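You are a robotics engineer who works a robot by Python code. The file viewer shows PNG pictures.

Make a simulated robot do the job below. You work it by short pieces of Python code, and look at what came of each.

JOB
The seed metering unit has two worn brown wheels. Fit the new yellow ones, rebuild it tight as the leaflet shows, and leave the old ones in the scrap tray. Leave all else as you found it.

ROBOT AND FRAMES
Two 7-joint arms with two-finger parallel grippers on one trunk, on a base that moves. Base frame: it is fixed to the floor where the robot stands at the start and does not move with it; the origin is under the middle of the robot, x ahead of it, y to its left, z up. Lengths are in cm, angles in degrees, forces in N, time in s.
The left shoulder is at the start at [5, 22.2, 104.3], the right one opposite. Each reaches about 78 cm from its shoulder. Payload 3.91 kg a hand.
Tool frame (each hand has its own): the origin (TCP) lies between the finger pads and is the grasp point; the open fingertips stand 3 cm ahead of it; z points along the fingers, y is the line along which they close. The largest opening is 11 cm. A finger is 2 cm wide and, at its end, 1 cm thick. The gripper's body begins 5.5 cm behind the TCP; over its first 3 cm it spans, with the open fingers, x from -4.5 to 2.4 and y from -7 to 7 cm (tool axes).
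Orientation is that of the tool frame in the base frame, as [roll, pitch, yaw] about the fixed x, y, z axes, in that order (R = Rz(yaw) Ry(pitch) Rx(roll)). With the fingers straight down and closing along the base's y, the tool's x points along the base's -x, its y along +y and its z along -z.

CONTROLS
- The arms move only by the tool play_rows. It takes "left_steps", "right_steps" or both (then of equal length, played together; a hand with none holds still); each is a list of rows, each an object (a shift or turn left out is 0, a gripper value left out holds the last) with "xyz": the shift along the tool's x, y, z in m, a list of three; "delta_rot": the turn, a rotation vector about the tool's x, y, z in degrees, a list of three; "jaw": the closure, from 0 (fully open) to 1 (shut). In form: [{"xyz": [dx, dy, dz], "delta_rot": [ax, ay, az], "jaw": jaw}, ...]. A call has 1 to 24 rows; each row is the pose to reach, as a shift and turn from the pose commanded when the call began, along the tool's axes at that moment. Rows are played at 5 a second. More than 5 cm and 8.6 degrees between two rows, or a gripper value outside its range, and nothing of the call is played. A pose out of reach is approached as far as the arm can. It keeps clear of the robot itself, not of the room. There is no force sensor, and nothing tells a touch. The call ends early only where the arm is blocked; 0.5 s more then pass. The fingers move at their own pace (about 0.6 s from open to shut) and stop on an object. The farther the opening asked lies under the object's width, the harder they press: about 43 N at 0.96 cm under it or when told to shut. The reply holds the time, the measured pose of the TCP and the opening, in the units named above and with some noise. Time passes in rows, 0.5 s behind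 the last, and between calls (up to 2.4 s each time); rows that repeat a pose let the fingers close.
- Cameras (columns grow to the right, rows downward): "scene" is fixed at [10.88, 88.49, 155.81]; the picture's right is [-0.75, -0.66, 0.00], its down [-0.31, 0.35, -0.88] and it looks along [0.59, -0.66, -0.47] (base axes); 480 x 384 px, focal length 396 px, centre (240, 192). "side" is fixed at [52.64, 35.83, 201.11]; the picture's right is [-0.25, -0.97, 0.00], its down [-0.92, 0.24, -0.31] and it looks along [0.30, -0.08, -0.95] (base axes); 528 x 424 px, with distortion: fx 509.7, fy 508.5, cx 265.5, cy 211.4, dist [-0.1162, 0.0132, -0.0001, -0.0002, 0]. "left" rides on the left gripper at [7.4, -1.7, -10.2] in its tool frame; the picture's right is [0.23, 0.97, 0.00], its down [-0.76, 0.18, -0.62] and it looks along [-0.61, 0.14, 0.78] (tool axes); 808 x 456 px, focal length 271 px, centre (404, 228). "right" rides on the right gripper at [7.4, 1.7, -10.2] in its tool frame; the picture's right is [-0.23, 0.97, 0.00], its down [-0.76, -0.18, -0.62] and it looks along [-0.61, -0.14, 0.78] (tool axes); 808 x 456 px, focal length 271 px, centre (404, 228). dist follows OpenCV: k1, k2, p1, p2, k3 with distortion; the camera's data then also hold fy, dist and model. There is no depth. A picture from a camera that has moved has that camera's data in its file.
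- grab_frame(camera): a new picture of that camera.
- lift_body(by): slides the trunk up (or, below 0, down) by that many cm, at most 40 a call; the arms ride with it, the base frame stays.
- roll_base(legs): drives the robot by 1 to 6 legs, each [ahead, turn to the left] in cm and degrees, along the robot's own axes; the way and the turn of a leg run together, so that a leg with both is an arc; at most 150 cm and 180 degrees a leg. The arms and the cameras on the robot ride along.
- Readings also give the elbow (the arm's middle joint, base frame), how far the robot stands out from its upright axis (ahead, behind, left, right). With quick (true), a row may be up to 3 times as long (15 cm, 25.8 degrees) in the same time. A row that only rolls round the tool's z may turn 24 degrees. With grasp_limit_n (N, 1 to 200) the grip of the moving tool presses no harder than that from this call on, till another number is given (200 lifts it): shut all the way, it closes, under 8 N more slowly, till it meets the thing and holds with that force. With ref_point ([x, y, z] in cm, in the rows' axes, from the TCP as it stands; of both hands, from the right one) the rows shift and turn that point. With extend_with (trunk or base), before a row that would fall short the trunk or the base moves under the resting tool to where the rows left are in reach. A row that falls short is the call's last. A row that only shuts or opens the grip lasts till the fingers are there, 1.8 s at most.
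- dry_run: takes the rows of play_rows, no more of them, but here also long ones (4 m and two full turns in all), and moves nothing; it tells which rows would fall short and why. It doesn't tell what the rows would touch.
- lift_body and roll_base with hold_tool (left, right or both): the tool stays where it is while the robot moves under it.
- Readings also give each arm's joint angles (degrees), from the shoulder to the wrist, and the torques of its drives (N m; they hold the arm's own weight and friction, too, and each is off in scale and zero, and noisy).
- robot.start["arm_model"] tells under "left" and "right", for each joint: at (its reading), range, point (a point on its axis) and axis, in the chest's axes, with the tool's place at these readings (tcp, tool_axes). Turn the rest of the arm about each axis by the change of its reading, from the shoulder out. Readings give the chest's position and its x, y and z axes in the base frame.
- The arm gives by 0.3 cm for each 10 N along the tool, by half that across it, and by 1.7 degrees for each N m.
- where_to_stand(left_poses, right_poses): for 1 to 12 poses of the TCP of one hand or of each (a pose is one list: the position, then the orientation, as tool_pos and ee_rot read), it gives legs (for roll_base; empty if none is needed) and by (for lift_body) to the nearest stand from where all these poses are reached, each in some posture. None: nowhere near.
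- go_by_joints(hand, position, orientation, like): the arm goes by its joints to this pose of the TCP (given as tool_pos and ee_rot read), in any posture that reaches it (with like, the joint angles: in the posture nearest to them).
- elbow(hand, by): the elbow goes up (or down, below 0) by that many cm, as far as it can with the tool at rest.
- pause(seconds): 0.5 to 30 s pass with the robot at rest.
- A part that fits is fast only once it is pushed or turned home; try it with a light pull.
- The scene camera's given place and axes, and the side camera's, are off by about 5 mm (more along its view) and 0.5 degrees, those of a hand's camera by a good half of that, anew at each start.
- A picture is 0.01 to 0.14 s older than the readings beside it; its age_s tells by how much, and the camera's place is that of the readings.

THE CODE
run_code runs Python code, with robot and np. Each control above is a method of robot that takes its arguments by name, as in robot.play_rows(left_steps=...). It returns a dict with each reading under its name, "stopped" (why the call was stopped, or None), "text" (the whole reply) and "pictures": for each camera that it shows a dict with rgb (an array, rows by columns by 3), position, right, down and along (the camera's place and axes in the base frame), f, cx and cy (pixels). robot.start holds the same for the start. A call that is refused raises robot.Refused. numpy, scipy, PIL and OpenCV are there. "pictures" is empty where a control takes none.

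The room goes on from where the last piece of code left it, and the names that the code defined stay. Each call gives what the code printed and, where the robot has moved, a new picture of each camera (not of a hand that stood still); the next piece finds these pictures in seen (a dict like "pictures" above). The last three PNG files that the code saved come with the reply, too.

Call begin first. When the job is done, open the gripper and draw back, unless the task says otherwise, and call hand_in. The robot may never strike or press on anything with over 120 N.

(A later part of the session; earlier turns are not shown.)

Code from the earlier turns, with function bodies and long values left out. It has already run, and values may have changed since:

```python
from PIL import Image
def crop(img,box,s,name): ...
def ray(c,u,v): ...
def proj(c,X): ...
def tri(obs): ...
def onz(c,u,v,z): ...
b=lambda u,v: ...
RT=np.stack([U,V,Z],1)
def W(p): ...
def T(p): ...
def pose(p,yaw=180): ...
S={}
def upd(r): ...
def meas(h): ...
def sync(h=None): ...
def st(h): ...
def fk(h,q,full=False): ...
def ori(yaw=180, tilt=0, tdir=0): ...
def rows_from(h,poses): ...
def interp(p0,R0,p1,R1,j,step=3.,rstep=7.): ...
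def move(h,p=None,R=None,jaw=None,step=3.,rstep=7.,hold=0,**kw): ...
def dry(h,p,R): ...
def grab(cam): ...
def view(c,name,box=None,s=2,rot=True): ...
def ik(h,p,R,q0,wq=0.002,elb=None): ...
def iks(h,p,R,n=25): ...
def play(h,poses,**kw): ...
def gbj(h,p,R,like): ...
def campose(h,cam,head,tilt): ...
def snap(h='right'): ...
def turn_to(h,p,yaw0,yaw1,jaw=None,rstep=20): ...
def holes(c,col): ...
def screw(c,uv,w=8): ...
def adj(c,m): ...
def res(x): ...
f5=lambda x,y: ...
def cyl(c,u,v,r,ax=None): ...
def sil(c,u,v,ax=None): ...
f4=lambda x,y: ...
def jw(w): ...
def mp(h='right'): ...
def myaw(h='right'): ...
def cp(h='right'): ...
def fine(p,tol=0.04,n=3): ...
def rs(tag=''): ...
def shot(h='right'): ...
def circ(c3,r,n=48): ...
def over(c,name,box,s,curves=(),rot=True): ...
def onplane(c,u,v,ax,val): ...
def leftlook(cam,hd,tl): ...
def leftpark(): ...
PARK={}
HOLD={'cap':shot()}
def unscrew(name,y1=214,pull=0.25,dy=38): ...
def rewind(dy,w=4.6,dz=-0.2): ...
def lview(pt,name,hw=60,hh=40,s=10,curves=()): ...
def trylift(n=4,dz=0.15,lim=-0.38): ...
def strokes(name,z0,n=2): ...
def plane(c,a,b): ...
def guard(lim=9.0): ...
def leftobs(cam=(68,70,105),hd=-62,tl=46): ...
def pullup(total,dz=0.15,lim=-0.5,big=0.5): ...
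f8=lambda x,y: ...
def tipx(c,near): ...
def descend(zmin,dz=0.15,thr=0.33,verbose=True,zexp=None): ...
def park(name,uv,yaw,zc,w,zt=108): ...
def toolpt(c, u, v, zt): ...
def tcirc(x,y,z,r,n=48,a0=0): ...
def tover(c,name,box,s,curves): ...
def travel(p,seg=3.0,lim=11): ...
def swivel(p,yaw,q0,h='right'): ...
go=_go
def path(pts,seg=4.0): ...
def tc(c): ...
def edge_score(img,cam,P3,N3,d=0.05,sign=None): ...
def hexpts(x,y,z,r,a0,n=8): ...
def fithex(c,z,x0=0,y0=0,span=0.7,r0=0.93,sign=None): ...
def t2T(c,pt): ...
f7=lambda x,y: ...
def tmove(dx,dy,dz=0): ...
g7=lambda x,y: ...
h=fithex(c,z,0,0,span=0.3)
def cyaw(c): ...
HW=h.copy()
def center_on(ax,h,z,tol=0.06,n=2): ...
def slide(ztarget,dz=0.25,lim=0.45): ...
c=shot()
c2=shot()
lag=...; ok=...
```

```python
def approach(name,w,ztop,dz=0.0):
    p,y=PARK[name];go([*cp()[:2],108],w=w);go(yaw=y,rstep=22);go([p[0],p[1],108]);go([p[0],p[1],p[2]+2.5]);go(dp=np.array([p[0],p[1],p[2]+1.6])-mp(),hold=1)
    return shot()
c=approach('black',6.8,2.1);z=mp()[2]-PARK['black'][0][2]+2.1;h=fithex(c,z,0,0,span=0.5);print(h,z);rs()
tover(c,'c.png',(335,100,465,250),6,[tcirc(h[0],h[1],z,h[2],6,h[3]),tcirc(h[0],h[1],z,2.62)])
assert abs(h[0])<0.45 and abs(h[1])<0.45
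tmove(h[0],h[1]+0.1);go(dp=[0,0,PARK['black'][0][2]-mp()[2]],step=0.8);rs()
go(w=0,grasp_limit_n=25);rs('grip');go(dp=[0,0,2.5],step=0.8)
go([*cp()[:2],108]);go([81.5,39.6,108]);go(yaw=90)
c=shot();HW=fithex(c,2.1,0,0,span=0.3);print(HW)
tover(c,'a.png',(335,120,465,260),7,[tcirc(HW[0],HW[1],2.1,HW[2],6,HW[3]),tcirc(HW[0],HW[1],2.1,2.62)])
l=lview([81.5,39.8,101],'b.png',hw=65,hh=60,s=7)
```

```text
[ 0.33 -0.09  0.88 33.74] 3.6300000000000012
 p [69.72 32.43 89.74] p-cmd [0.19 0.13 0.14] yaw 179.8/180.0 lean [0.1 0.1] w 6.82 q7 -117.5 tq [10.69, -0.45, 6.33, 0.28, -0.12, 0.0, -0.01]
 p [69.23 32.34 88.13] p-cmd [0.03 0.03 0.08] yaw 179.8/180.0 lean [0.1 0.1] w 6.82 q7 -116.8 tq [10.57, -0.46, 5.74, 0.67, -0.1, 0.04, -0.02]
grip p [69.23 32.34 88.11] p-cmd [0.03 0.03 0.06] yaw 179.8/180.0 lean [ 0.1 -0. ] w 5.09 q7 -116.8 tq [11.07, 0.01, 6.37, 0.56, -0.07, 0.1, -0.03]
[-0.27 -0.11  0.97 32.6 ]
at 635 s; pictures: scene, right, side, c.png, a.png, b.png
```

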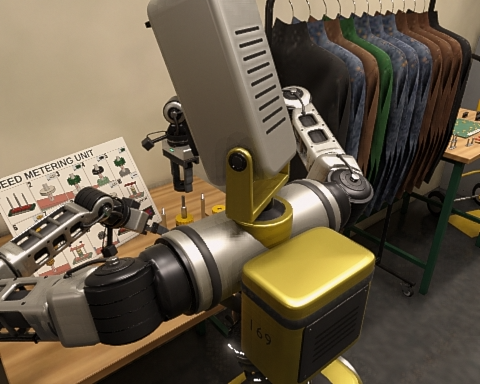

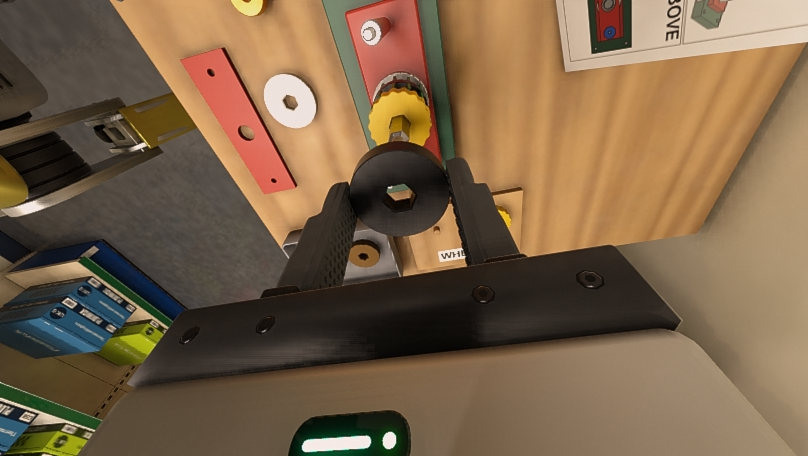

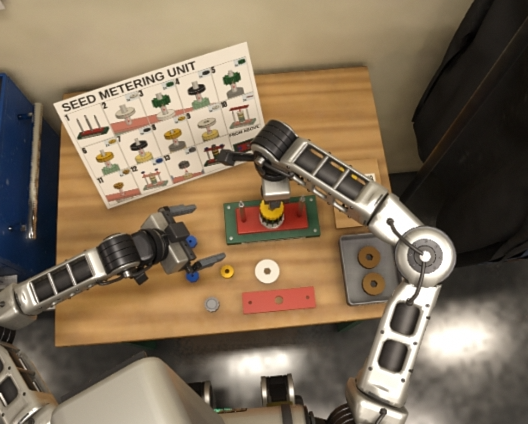

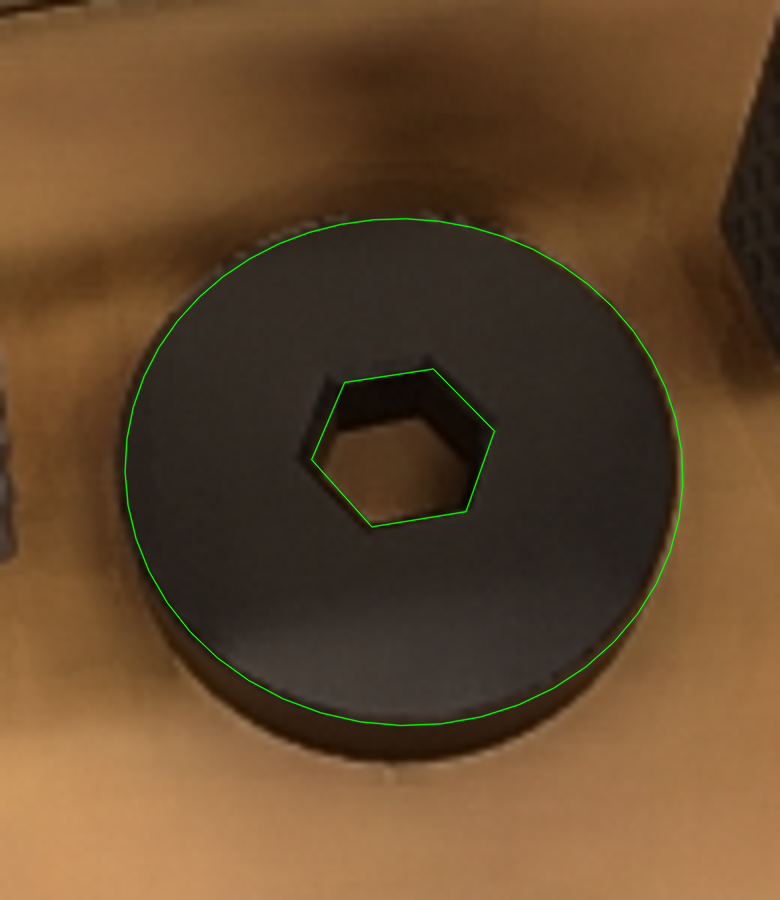

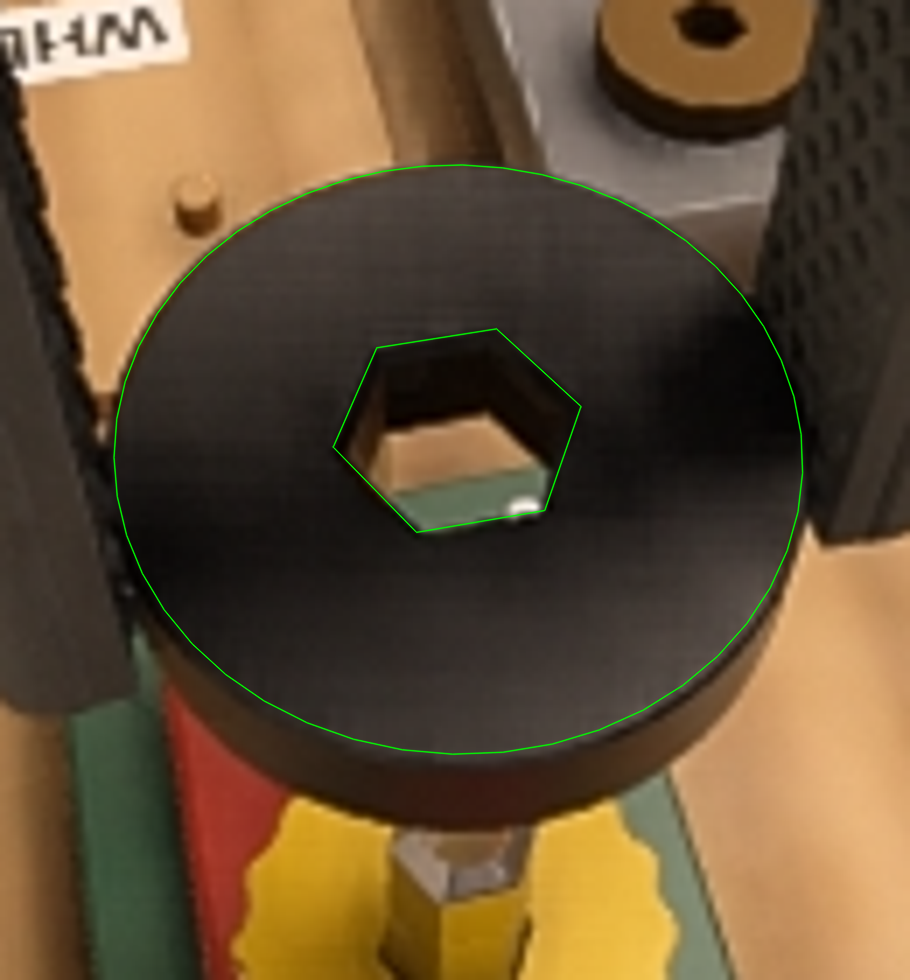

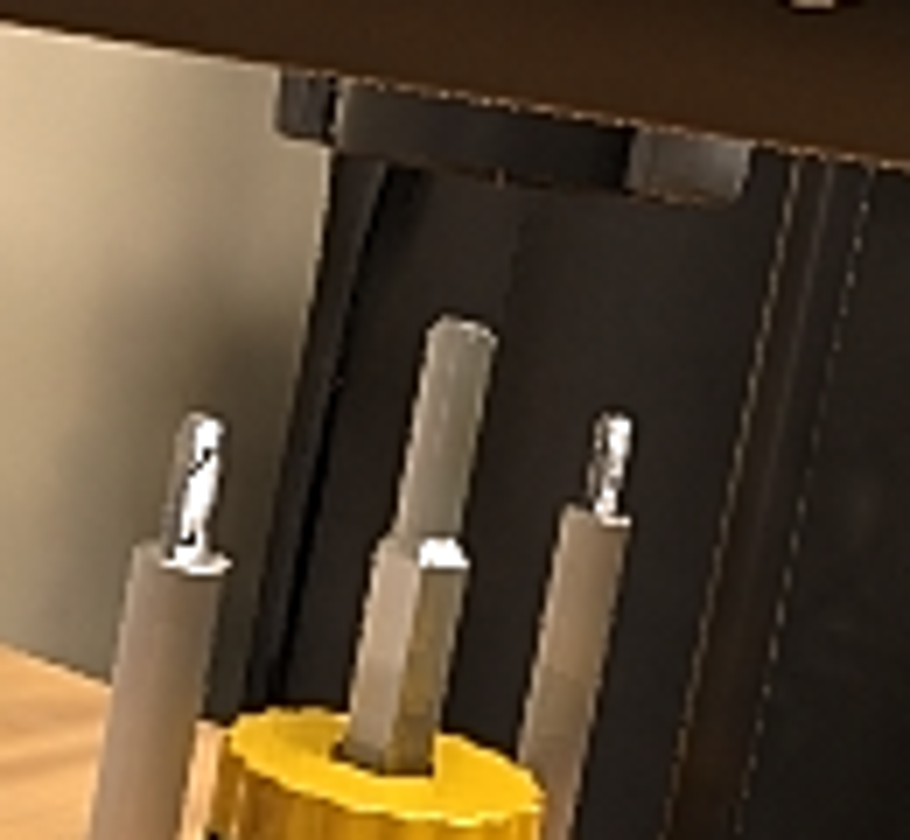

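```python
AXS=[81.46,39.62]
def fit_on(HW,yaw,zhex,zseat,w):
    go(yaw=yaw);go(dp=[0,0,106.6-mp()[2]]);center_on(AXS,HW,3.0)
    ok,lag=slide(zhex,dz=0.4);c=shot();rs()
    if not ok: return ok,c
    center_on(AXS,HW,3.0,tol=0.1,n=1)
    ok,lag=slide(zseat+0.6,dz=0.2);rs()
    if not ok: return ok,shot()
    ok,lag=slide(zseat-0.6,dz=0.15,lim=0.33);rs()
    if ok: return False,shot()
    go(dp=[0,0,lag-0.15]);return True,shot()
HW[0]=-0.2
ok,c=fit_on(HW,91.3,102.7,98.65,7.0);print(ok)
tover(c,'a.png',(335,120,465,270),6,[]);l=lview([81.5,39.8,98],'b.png',hw=65,hh=65,s=7)
```

```text
part centre [ 81.25  39.67 103.48]
down [ 81.33  39.87 102.67] [106.48 106.1  105.79 105.35 105.   104.44 104.06 103.73 103.27 102.9  102.86 102.67]
 p [ 81.33  39.87 102.67] p-cmd [-0.06  0.01  0.11] yaw 91.4/91.3 lean [-0.2 -0.1] w 5.09 q7 -41.5 tq [14.4, 0.1, 6.3, -1.47, -0.14, -0.03, 0.02]
part centre [81.48 39.61 99.61]
down [81.52 39.81 99.2 ] [102.61 102.34 102.24 102.   101.97 101.96 101.55 101.21 101.06 100.77 100.61 100.46 100.22 100.04  99.98  99.73  99.55  99.2 ]
 p [81.52 39.81 99.2 ] p-cmd [-0.09 -0.01  0.04] yaw 91.2/91.3 lean [-0.2  0.2] w 5.09 q7 -41.7 tq [14.77, 0.45, 6.12, -2.16, -0.68, -0.06, -0.06]
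blocked at [81.59 39.9  98.64] lag 0.41 [99.2  99.16 98.83 98.85 98.69 98.65 98.64]
 p [81.59 39.9  98.64] p-cmd [-0.03  0.07  0.38] yaw 91.4/91.3 lean [-0.1 -0. ] w 5.09 q7 -41.6 tq [11.56, -0.78, 5.24, -2.4, -0.81, -0.91, -0.03]
True
at 656 s; pictures: scene, right, side, a.png, b.png
```

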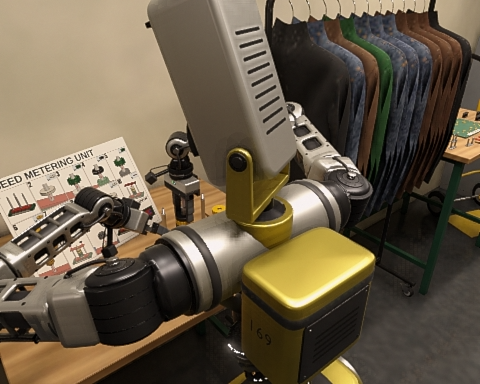

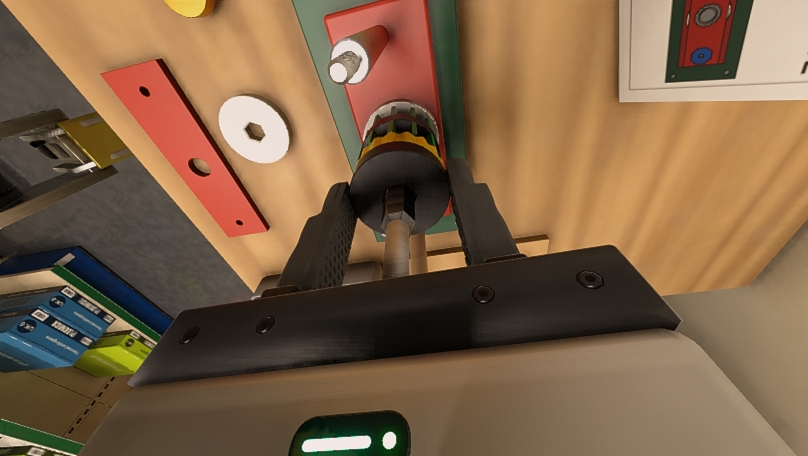

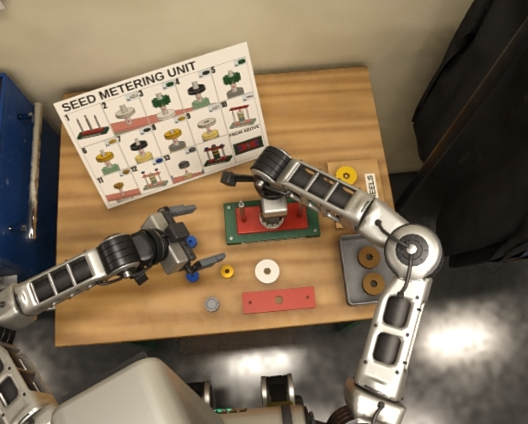

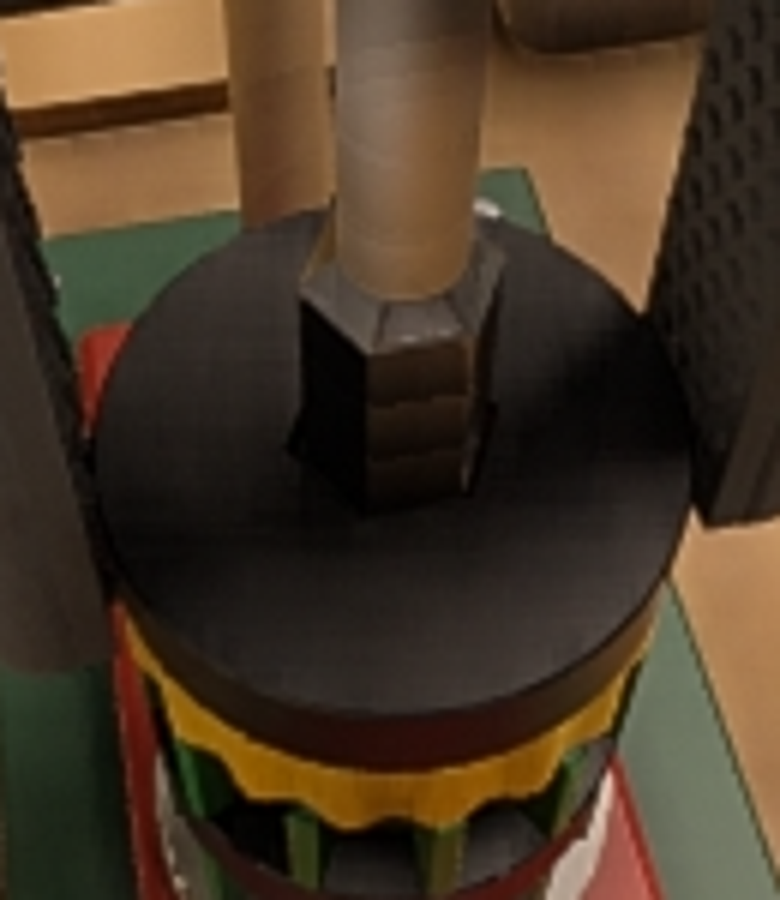

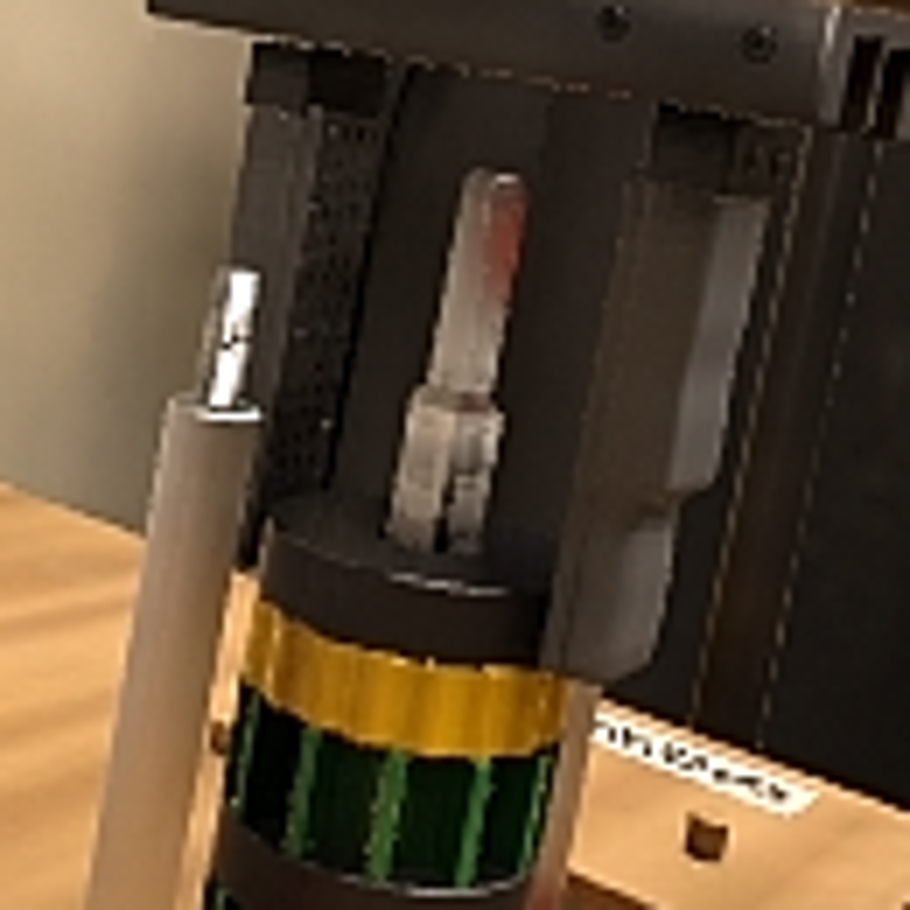

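```python
go(w=7.0,hold=2);go(dp=[0,0,4],step=1.0);go(dp=[0,0,108-mp()[2]],step=2)
go(yaw=130)
for p in ([90.6,20.7,93],[90.6,20.7,89]): print(ik('right',p,ori(130),S['right_joint angles']))
path([[83,22,108],[86,20,98],[90.6,20.7,93]],seg=3);rs();print(S['right_joint angles'],S['chest position'])
c=shot();z=mp()[2]-87.3;h=fithex(c,z,0,0,sign=1);print(h,t2T(c,[h[0],h[1],z]),'hex heading',(myaw()-h[3])%60)
tover(c,'a.png',(310,80,490,240),6,[tcirc(h[0],h[1],z,h[2],6,h[3]),tcirc(h[0],h[1],z,2.65)])
```

```text
(array([  88.59,   28.05, -108.25,   37.56,  -75.56,   77.6 , -122.52]), np.float64(0.0023007425087904106), array([ 62.35,  18.94, 117.7 ]))
(array([  83.7 ,   25.48, -107.97,   32.32,  -75.31,   74.23, -124.95]), np.float64(0.003110736681237137), array([ 62.68,  20.17, 115.34]))
min rack gap 15.9 elbow [ 62.11  18.95 117.66]
 p [90.31 20.64 93.13] p-cmd [-0.29 -0.06  0.13] yaw 130.0/130.0 lean [-0.1  0. ] w 6.97 q7 -122.2 tq [16.29, -0.09, 3.76, -1.15, -0.17, -0.06, 0.04]
[88.5, 28.5, -107.9, 38.3, -76.0, 77.7, -122.2] [38.7, 48.35, 119.11]
[-0.    0.04  0.86 10.31] [90.33 20.67 87.3 ] hex heading 59.68563777866348
at 670 s; pictures: scene, right, side, a.png
```

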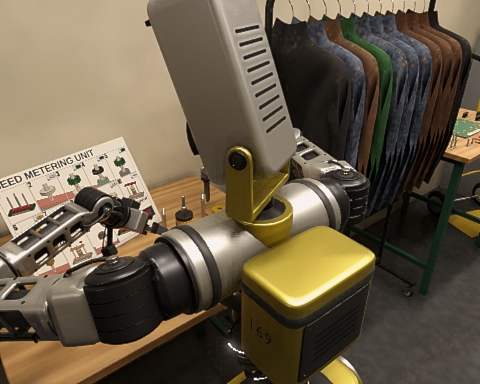

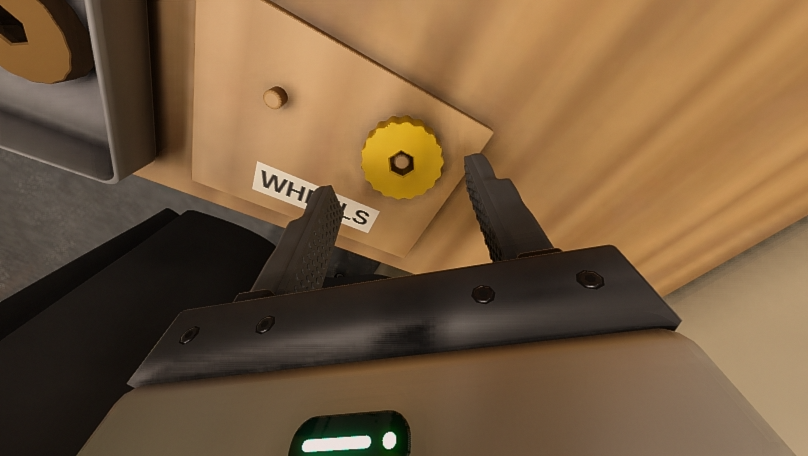

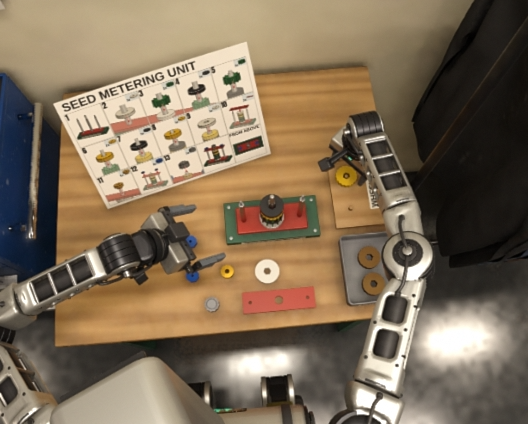

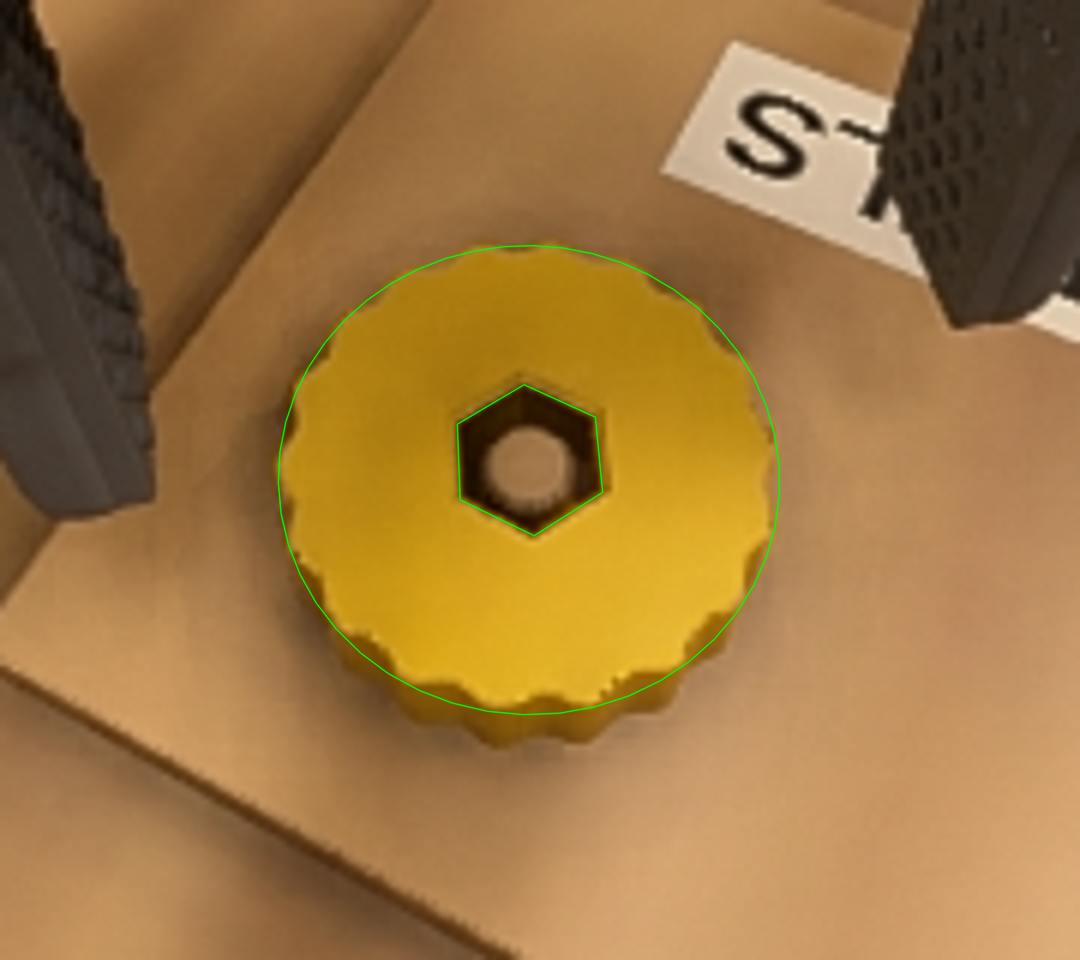

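```python
go(yaw=139.7);tmove(-0.05,0.12);go(dp=[0,0,89.5-mp()[2]],step=1);rs()
ok=descend(87.9);assert ok
go(dp=[0,0,0.55],hold=1);rs();c=shot()
h=fithex(c,2.15,0,0,sign=1);print(h)
if abs(h[0]-0.06)>0.15 or abs(h[1]+0.1)>0.15:
    tmove(h[0]-0.06,h[1]+0.1);rs()
go(w=0,grasp_limit_n=25);rs('grip');cA=shot()
ok=pullup(2.0);assert ok
path([[87,20,98],[83,22,108]]);go(yaw=80);path([[81.5,39.6,108]]);rs()
c=shot();HW=fithex(c,2.15,0,0,span=0.3);print(HW)
Image.fromarray(np.hstack([tover(k,None,(335,120,465,260),7,[tcirc(HW[0],HW[1],2.15,HW[2],6,HW[3]),tcirc(HW[0],HW[1],2.15,2.65)]) for k in (cA,c)])).save('a.png')
l=lview([81.5,39.8,101],'b.png',hw=65,hh=60,s=7)
```

```text
p [90.91 20.7  89.54] p-cmd [ 0.19 -0.06  0.03] yaw 139.6/139.7 lean [-0.2  0.1] w 6.97 q7 -135.5 tq [16.86, 0.98, 3.11, -0.88, -0.17, -0.03, 0.02]
contact at [90.87 20.78 89.08] [89.54 89.43 89.23 89.13 89.09 89.08 89.08]
 p [90.61 20.73 89.41] p-cmd [-0.1  -0.03 -0.05] yaw 139.5/139.7 lean [-0.1  0.1] w 7.0 q7 -134.9 tq [16.62, 0.26, 3.85, -1.63, -0.06, 0.12, -0.06]
[ 0.11 -0.17  0.87 20.2 ]
grip p [90.73 20.61 89.32] p-cmd [ 0.02 -0.15 -0.14] yaw 139.5/139.7 lean [-0.1  0.1] w 5.04 q7 -134.8 tq [16.96, 1.04, 3.19, -1.04, -0.08, 0.08, 0.0]
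up [(89.5, 0.03), (89.71, 0.09), (89.72, -0.05), (90.32, 0.05), (90.84, 0.07), (91.26, -0.01), (91.89, 0.12)]
min rack gap 15.8 elbow [ 56.42  11.37 125.32]
min rack gap 16.8 elbow [ 60.77  19.49 128.59]
 p [ 81.52  39.64 107.91] p-cmd [ 0.02  0.04 -0.09] yaw 80.2/80.0 lean [-0.  -0.1] w 5.04 q7 -31.9 tq [14.27, -0.58, 6.71, -1.78, -0.02, -0.03, -0.02]
[ 0.14 -0.09  0.85 21.38]
at 690 s; pictures: scene, right, side, a.png, b.png
```

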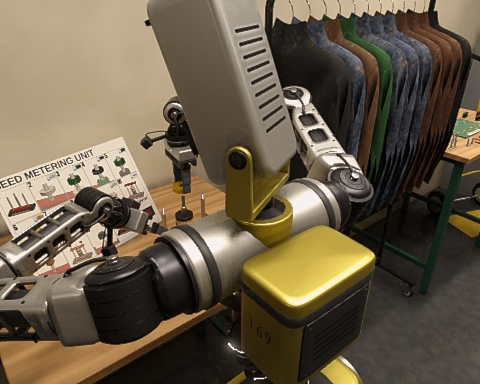

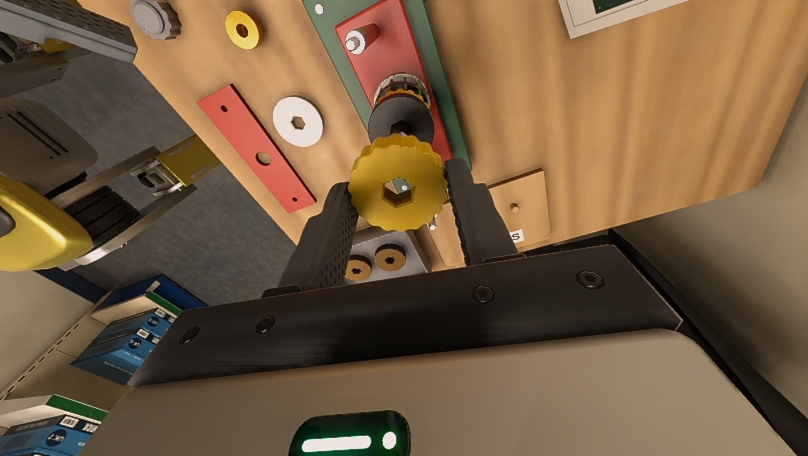

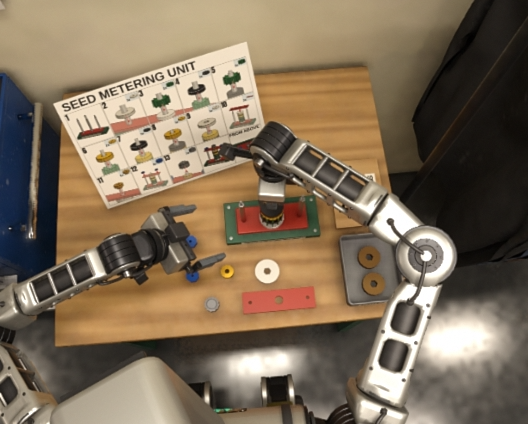

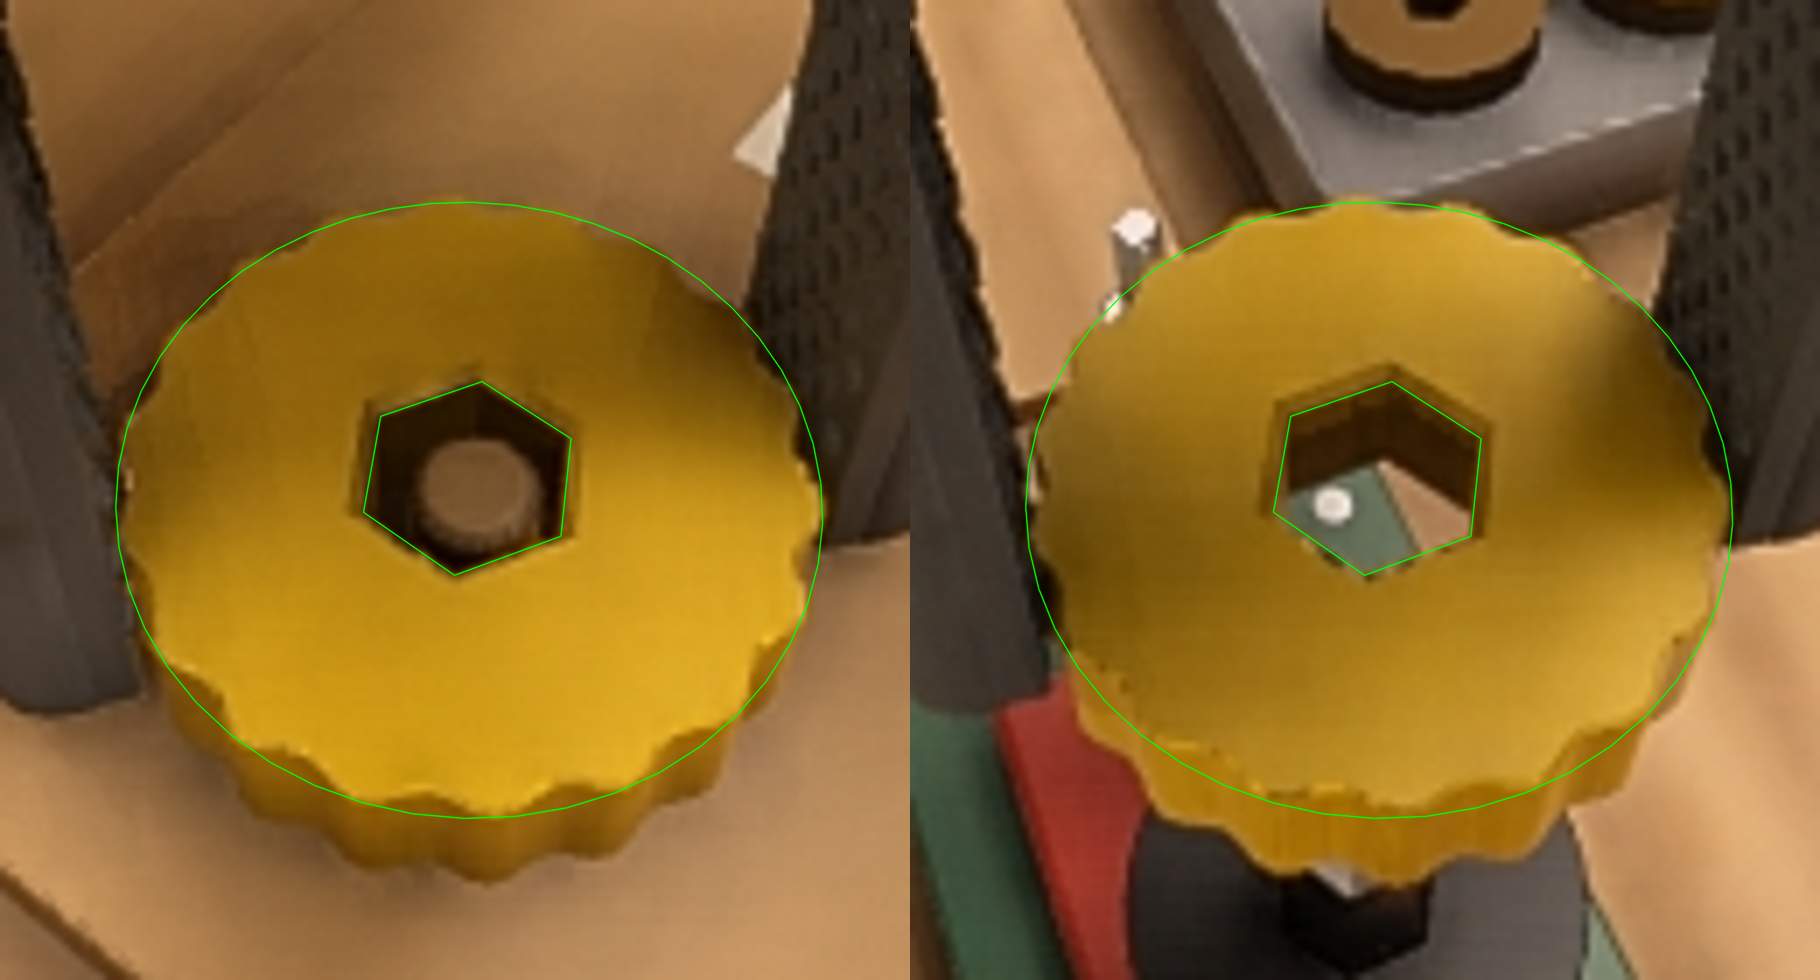

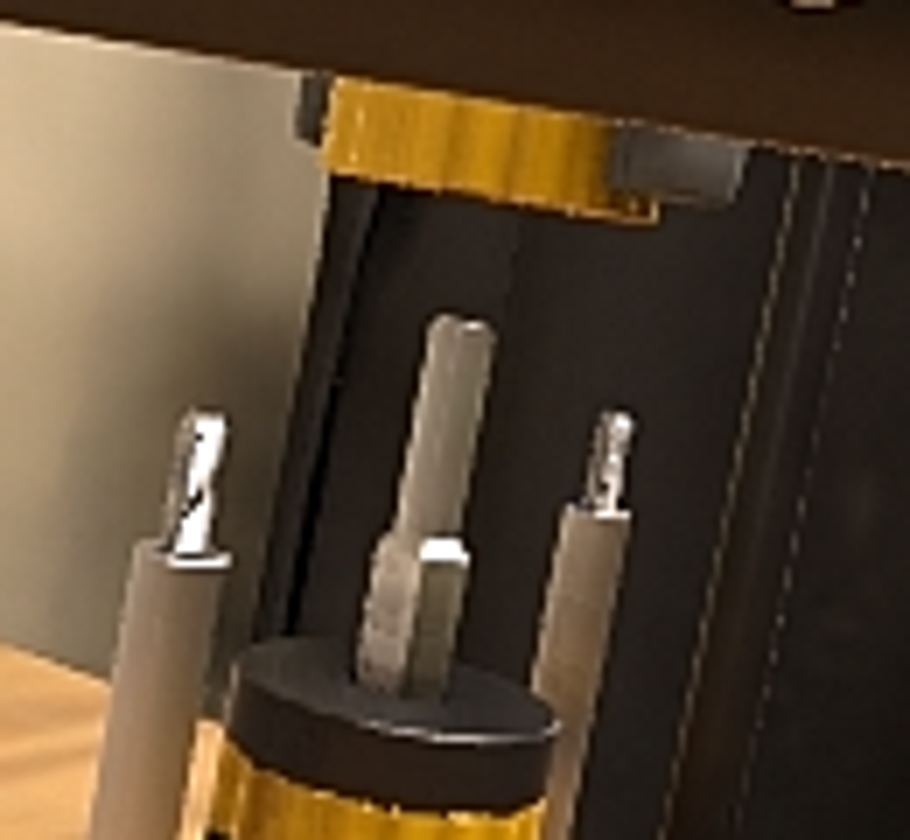

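```python
HW[0]=0.05
ok,c=fit_on(HW,79.8,102.9,100.2,7.0);print(ok)
tover(c,'a.png',(335,120,465,270),6,[]);l=lview([81.5,39.8,98],'b.png',hw=65,hh=65,s=7)
```

```text
part centre [ 81.56  39.63 103.83]
down [ 81.43  39.4  102.75] [106.83 106.28 105.94 105.63 105.08 104.71 104.31 103.79 103.37 103.09 102.75]
 p [ 81.43  39.4  102.75] p-cmd [-0.08 -0.16 -0.18] yaw 79.8/79.8 lean [-0.1 -0.1] w 5.04 q7 -30.3 tq [14.36, 0.5, 6.29, -1.58, -0.12, -0.04, -0.06]
part centre [81.61 39.6  99.96]
down [ 81.53  39.52 100.8 ] [102.96 102.62 102.54 102.26 102.24 101.78 101.54 101.49 101.26 100.91 100.8 ]
 p [ 81.53  39.52 100.8 ] p-cmd [-0.09 -0.19 -0.22] yaw 79.6/79.8 lean [-0.3 -0.3] w 5.04 q7 -29.9 tq [14.32, -1.57, 6.87, -1.69, -0.25, -0.9, 0.0]
blocked at [ 81.52  39.64 100.13] lag 0.38 [100.8  100.7  100.66 100.44 100.48 100.15 100.14 100.13]
 p [ 81.52  39.64 100.13] p-cmd [-0.1  -0.07  0.16] yaw 79.6/79.8 lean [-0.1 -0.2] w 5.04 q7 -29.8 tq [12.2, -1.02, 6.31, -1.11, -0.29, -1.08, -0.01]
True
at 708 s; pictures: scene, right, side, a.png, b.png
```

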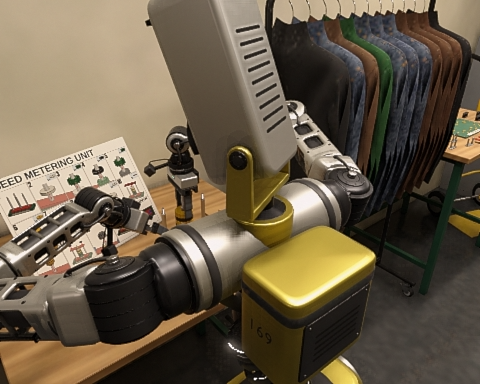

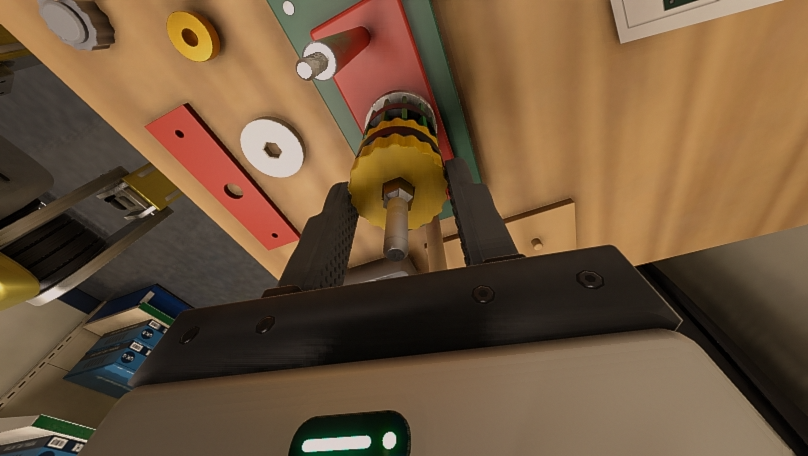

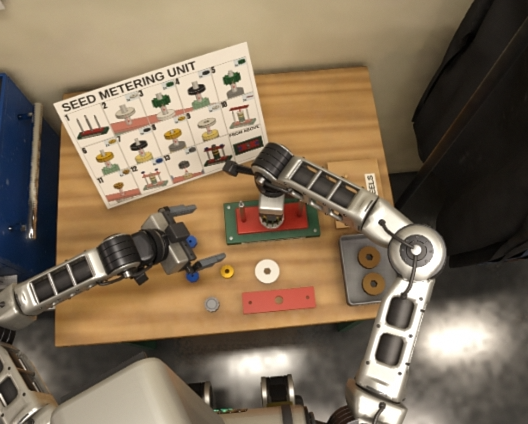

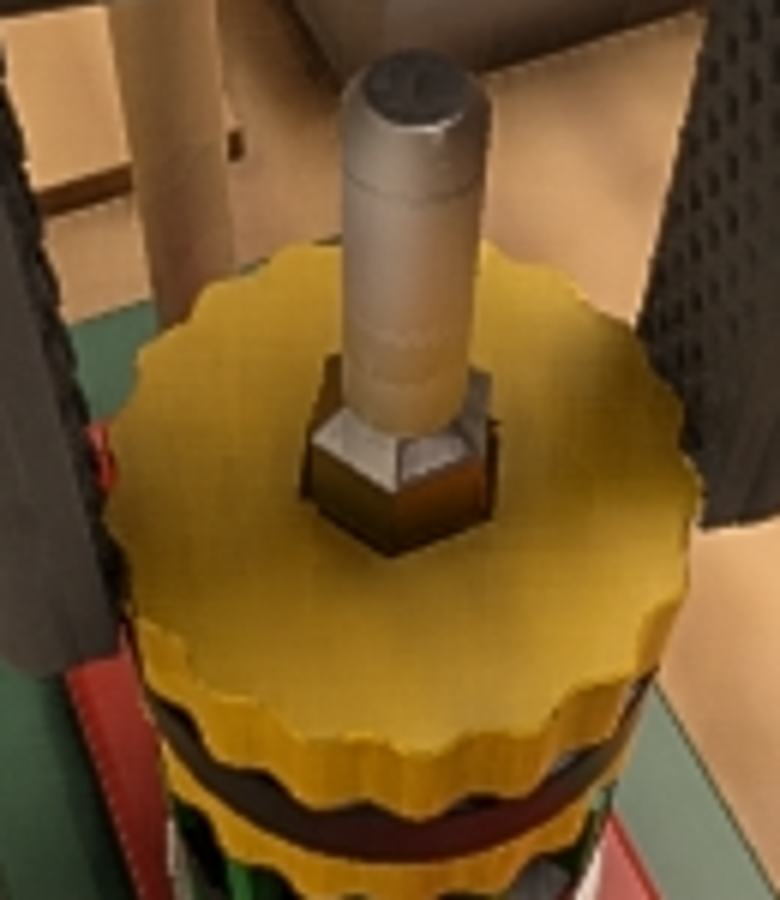

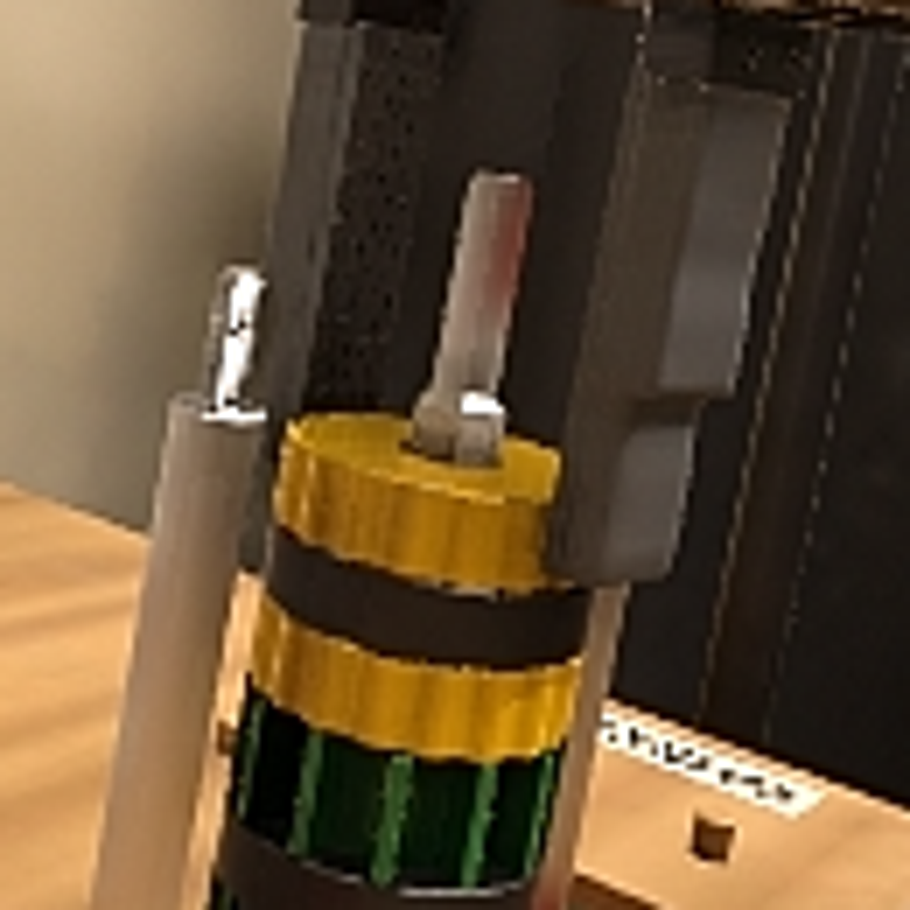

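```python
go(w=7.0,hold=2);go(dp=[0,0,4],step=1.0);go(dp=[0,0,108-mp()[2]],step=2)
leftpark()
c=approach('white',7.4,2.1);z=mp()[2]-PARK['white'][0][2]+2.1;h=fithex(c,z,0,0,span=0.6);print(h,z);rs()
tover(c,'c.png',(335,100,465,250),6,[tcirc(h[0],h[1],z,h[2],6,h[3]),tcirc(h[0],h[1],z,2.85)])
assert abs(h[0])<0.55 and abs(h[1])<0.55
tmove(h[0]*0.7,h[1]+0.1);go(dp=[0,0,PARK['white'][0][2]+0.1-mp()[2]],step=0.8);rs()
go(w=0,grasp_limit_n=25);rs('grip');go(dp=[0,0,2.5],step=0.8)
go([*cp()[:2],108]);go([81.5,39.6,108]);go(yaw=90);leftobs((68,66,104),-64,46)
c=shot();HW=fithex(c,2.1,0,0,span=0.4);print(HW)
tover(c,'a.png',(335,120,465,260),7,[tcirc(HW[0],HW[1],2.1,HW[2],6,HW[3]),tcirc(HW[0],HW[1],2.1,2.85)])
l=lview([81.5,39.8,101],'b.png',hw=65,hh=60,s=7)
```

```text
[ 0.18 -0.23  0.86 30.99] 3.909999999999988
 p [69.61 42.23 89.85] p-cmd [-0.06  0.04 -0.16] yaw 179.9/180.0 lean [-0.  -0.1] w 7.43 q7 -103.9 tq [12.78, -0.21, 6.31, 0.26, 0.02, 0.12, -0.06]
 p [69.52 41.98 88.15] p-cmd [-0.02 -0.08 -0.07] yaw 179.9/180.0 lean [-0.  -0.1] w 7.43 q7 -103.9 tq [11.87, -0.01, 6.31, 0.18, -0.03, 0.03, -0.07]
grip p [69.52 42.01 88.16] p-cmd [-0.01 -0.05 -0.06] yaw 179.9/180.0 lean [-0.  -0.1] w 5.48 q7 -103.9 tq [11.77, 0.02, 6.1, 0.13, -0.08, 0.0, -0.04]
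[ 0.11 -0.09  0.95 28.65]
at 731 s; pictures: scene, right, side, c.png, a.png, b.png
```

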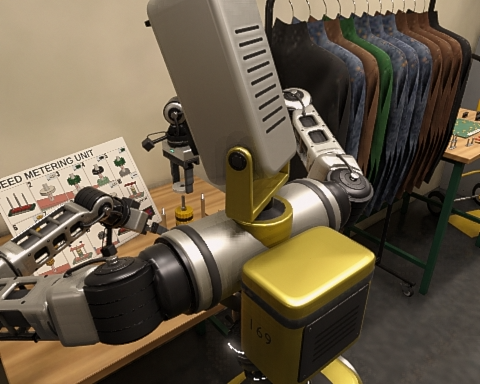

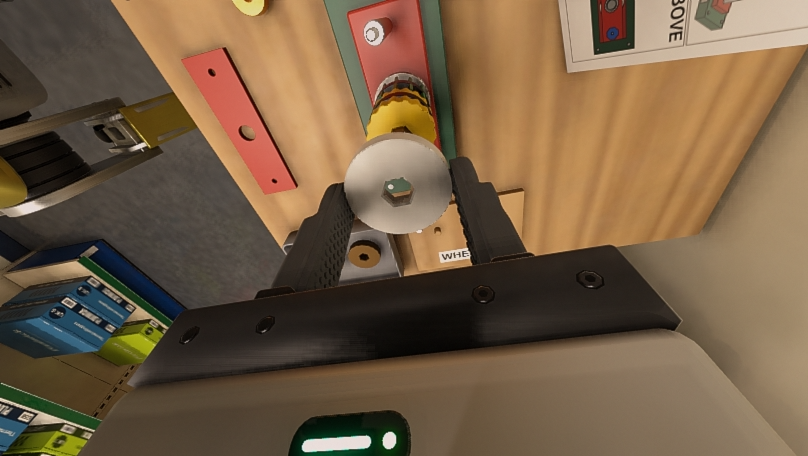

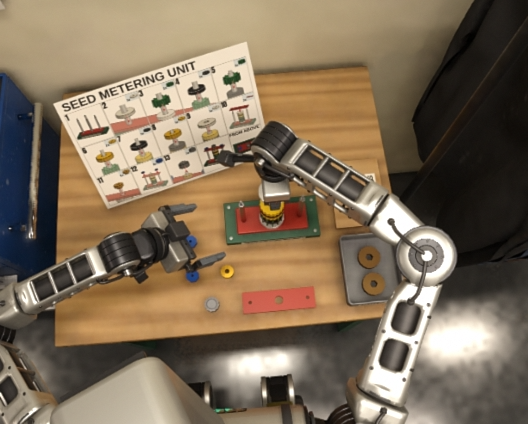

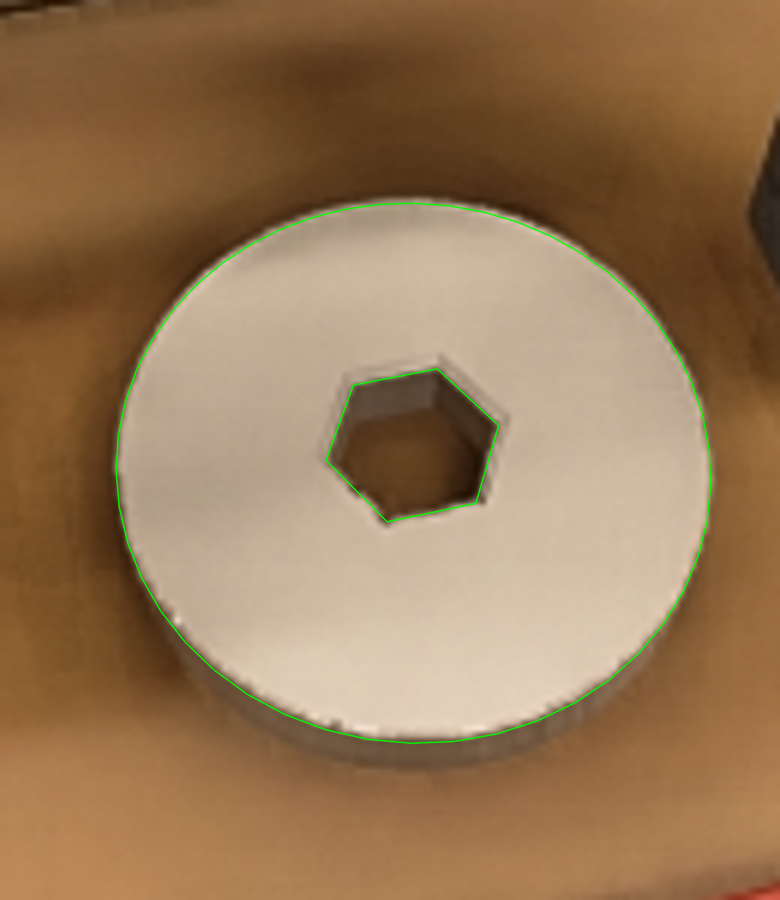

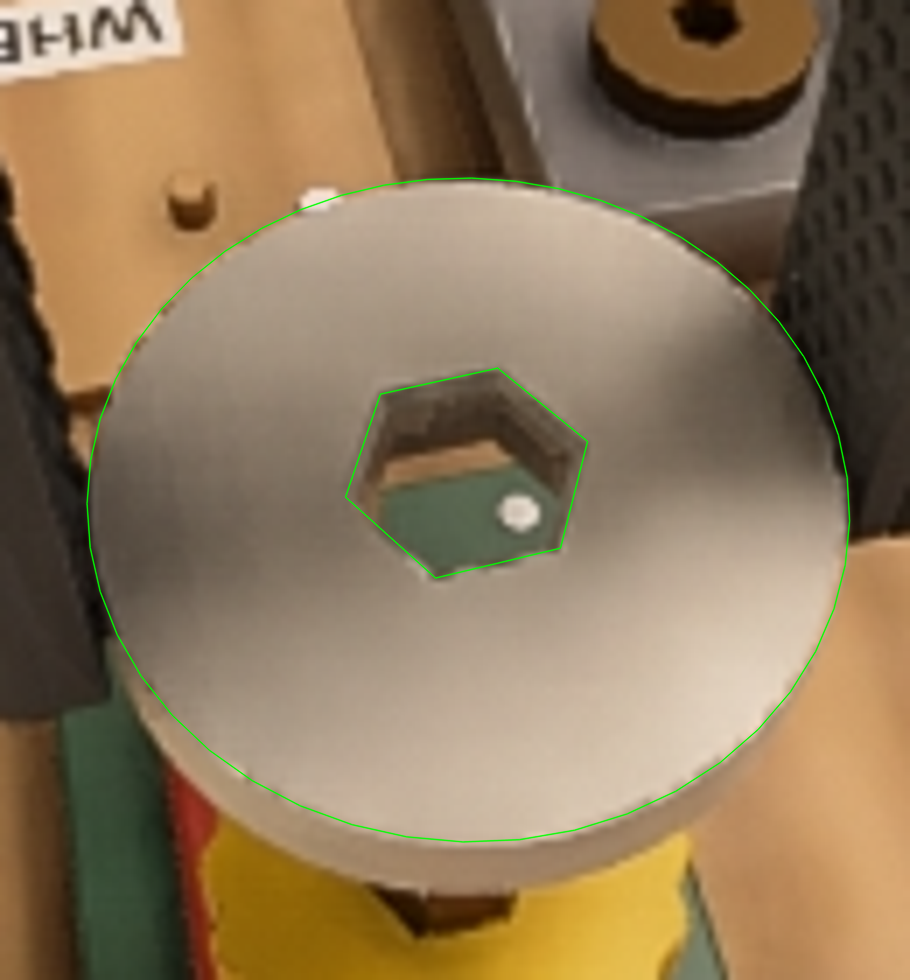

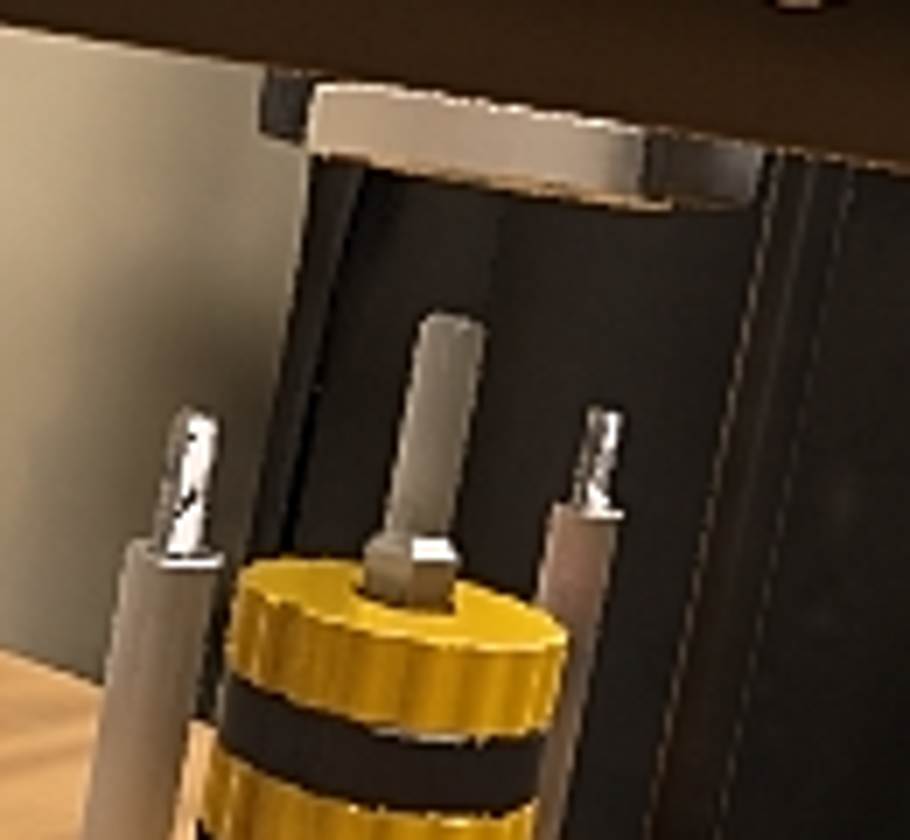

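```python
HW[0]=0.03
ok,c=fit_on(HW,88.7,102.7,101.2,7.4);print(ok)
tover(c,'a.png',(335,120,465,270),6,[]);l=lview([81.5,39.8,98],'b.png',hw=65,hh=65,s=7)
```

```text
part centre [ 81.55  39.58 103.75]
down [ 81.69  39.6  102.71] [106.75 106.2  105.89 105.56 105.07 104.66 104.3  103.83 103.43 103.04 102.71]
 p [ 81.69  39.6  102.71] p-cmd [ 0.07  0.02 -0.08] yaw 88.7/88.7 lean [-0.2  0. ] w 5.48 q7 -39.7 tq [14.34, -0.61, 6.37, -1.66, -0.04, 0.04, -0.15]
part centre [81.37 39.59 99.88]
down [ 81.58  39.59 101.54] [102.88 102.61 102.33 102.19 102.   101.85 101.54]
 p [ 81.58  39.59 101.54] p-cmd [ 0.07  0.03 -0.15] yaw 88.8/88.7 lean [-0.3  0.1] w 5.48 q7 -39.5 tq [14.56, 0.75, 5.57, -2.25, -0.67, 0.05, -0.05]
blocked at [ 81.57  39.65 101.26] lag 0.47 [101.54 101.65 101.41 101.29 101.27 101.26]
 p [ 81.57  39.65 101.26] p-cmd [0.06 0.09 0.32] yaw 88.8/88.7 lean [-0.1  0.2] w 5.48 q7 -39.2 tq [12.03, 0.58, 4.19, -1.85, -0.7, 0.18, -0.03]
True
at 746 s; pictures: scene, right, side, a.png, b.png
```

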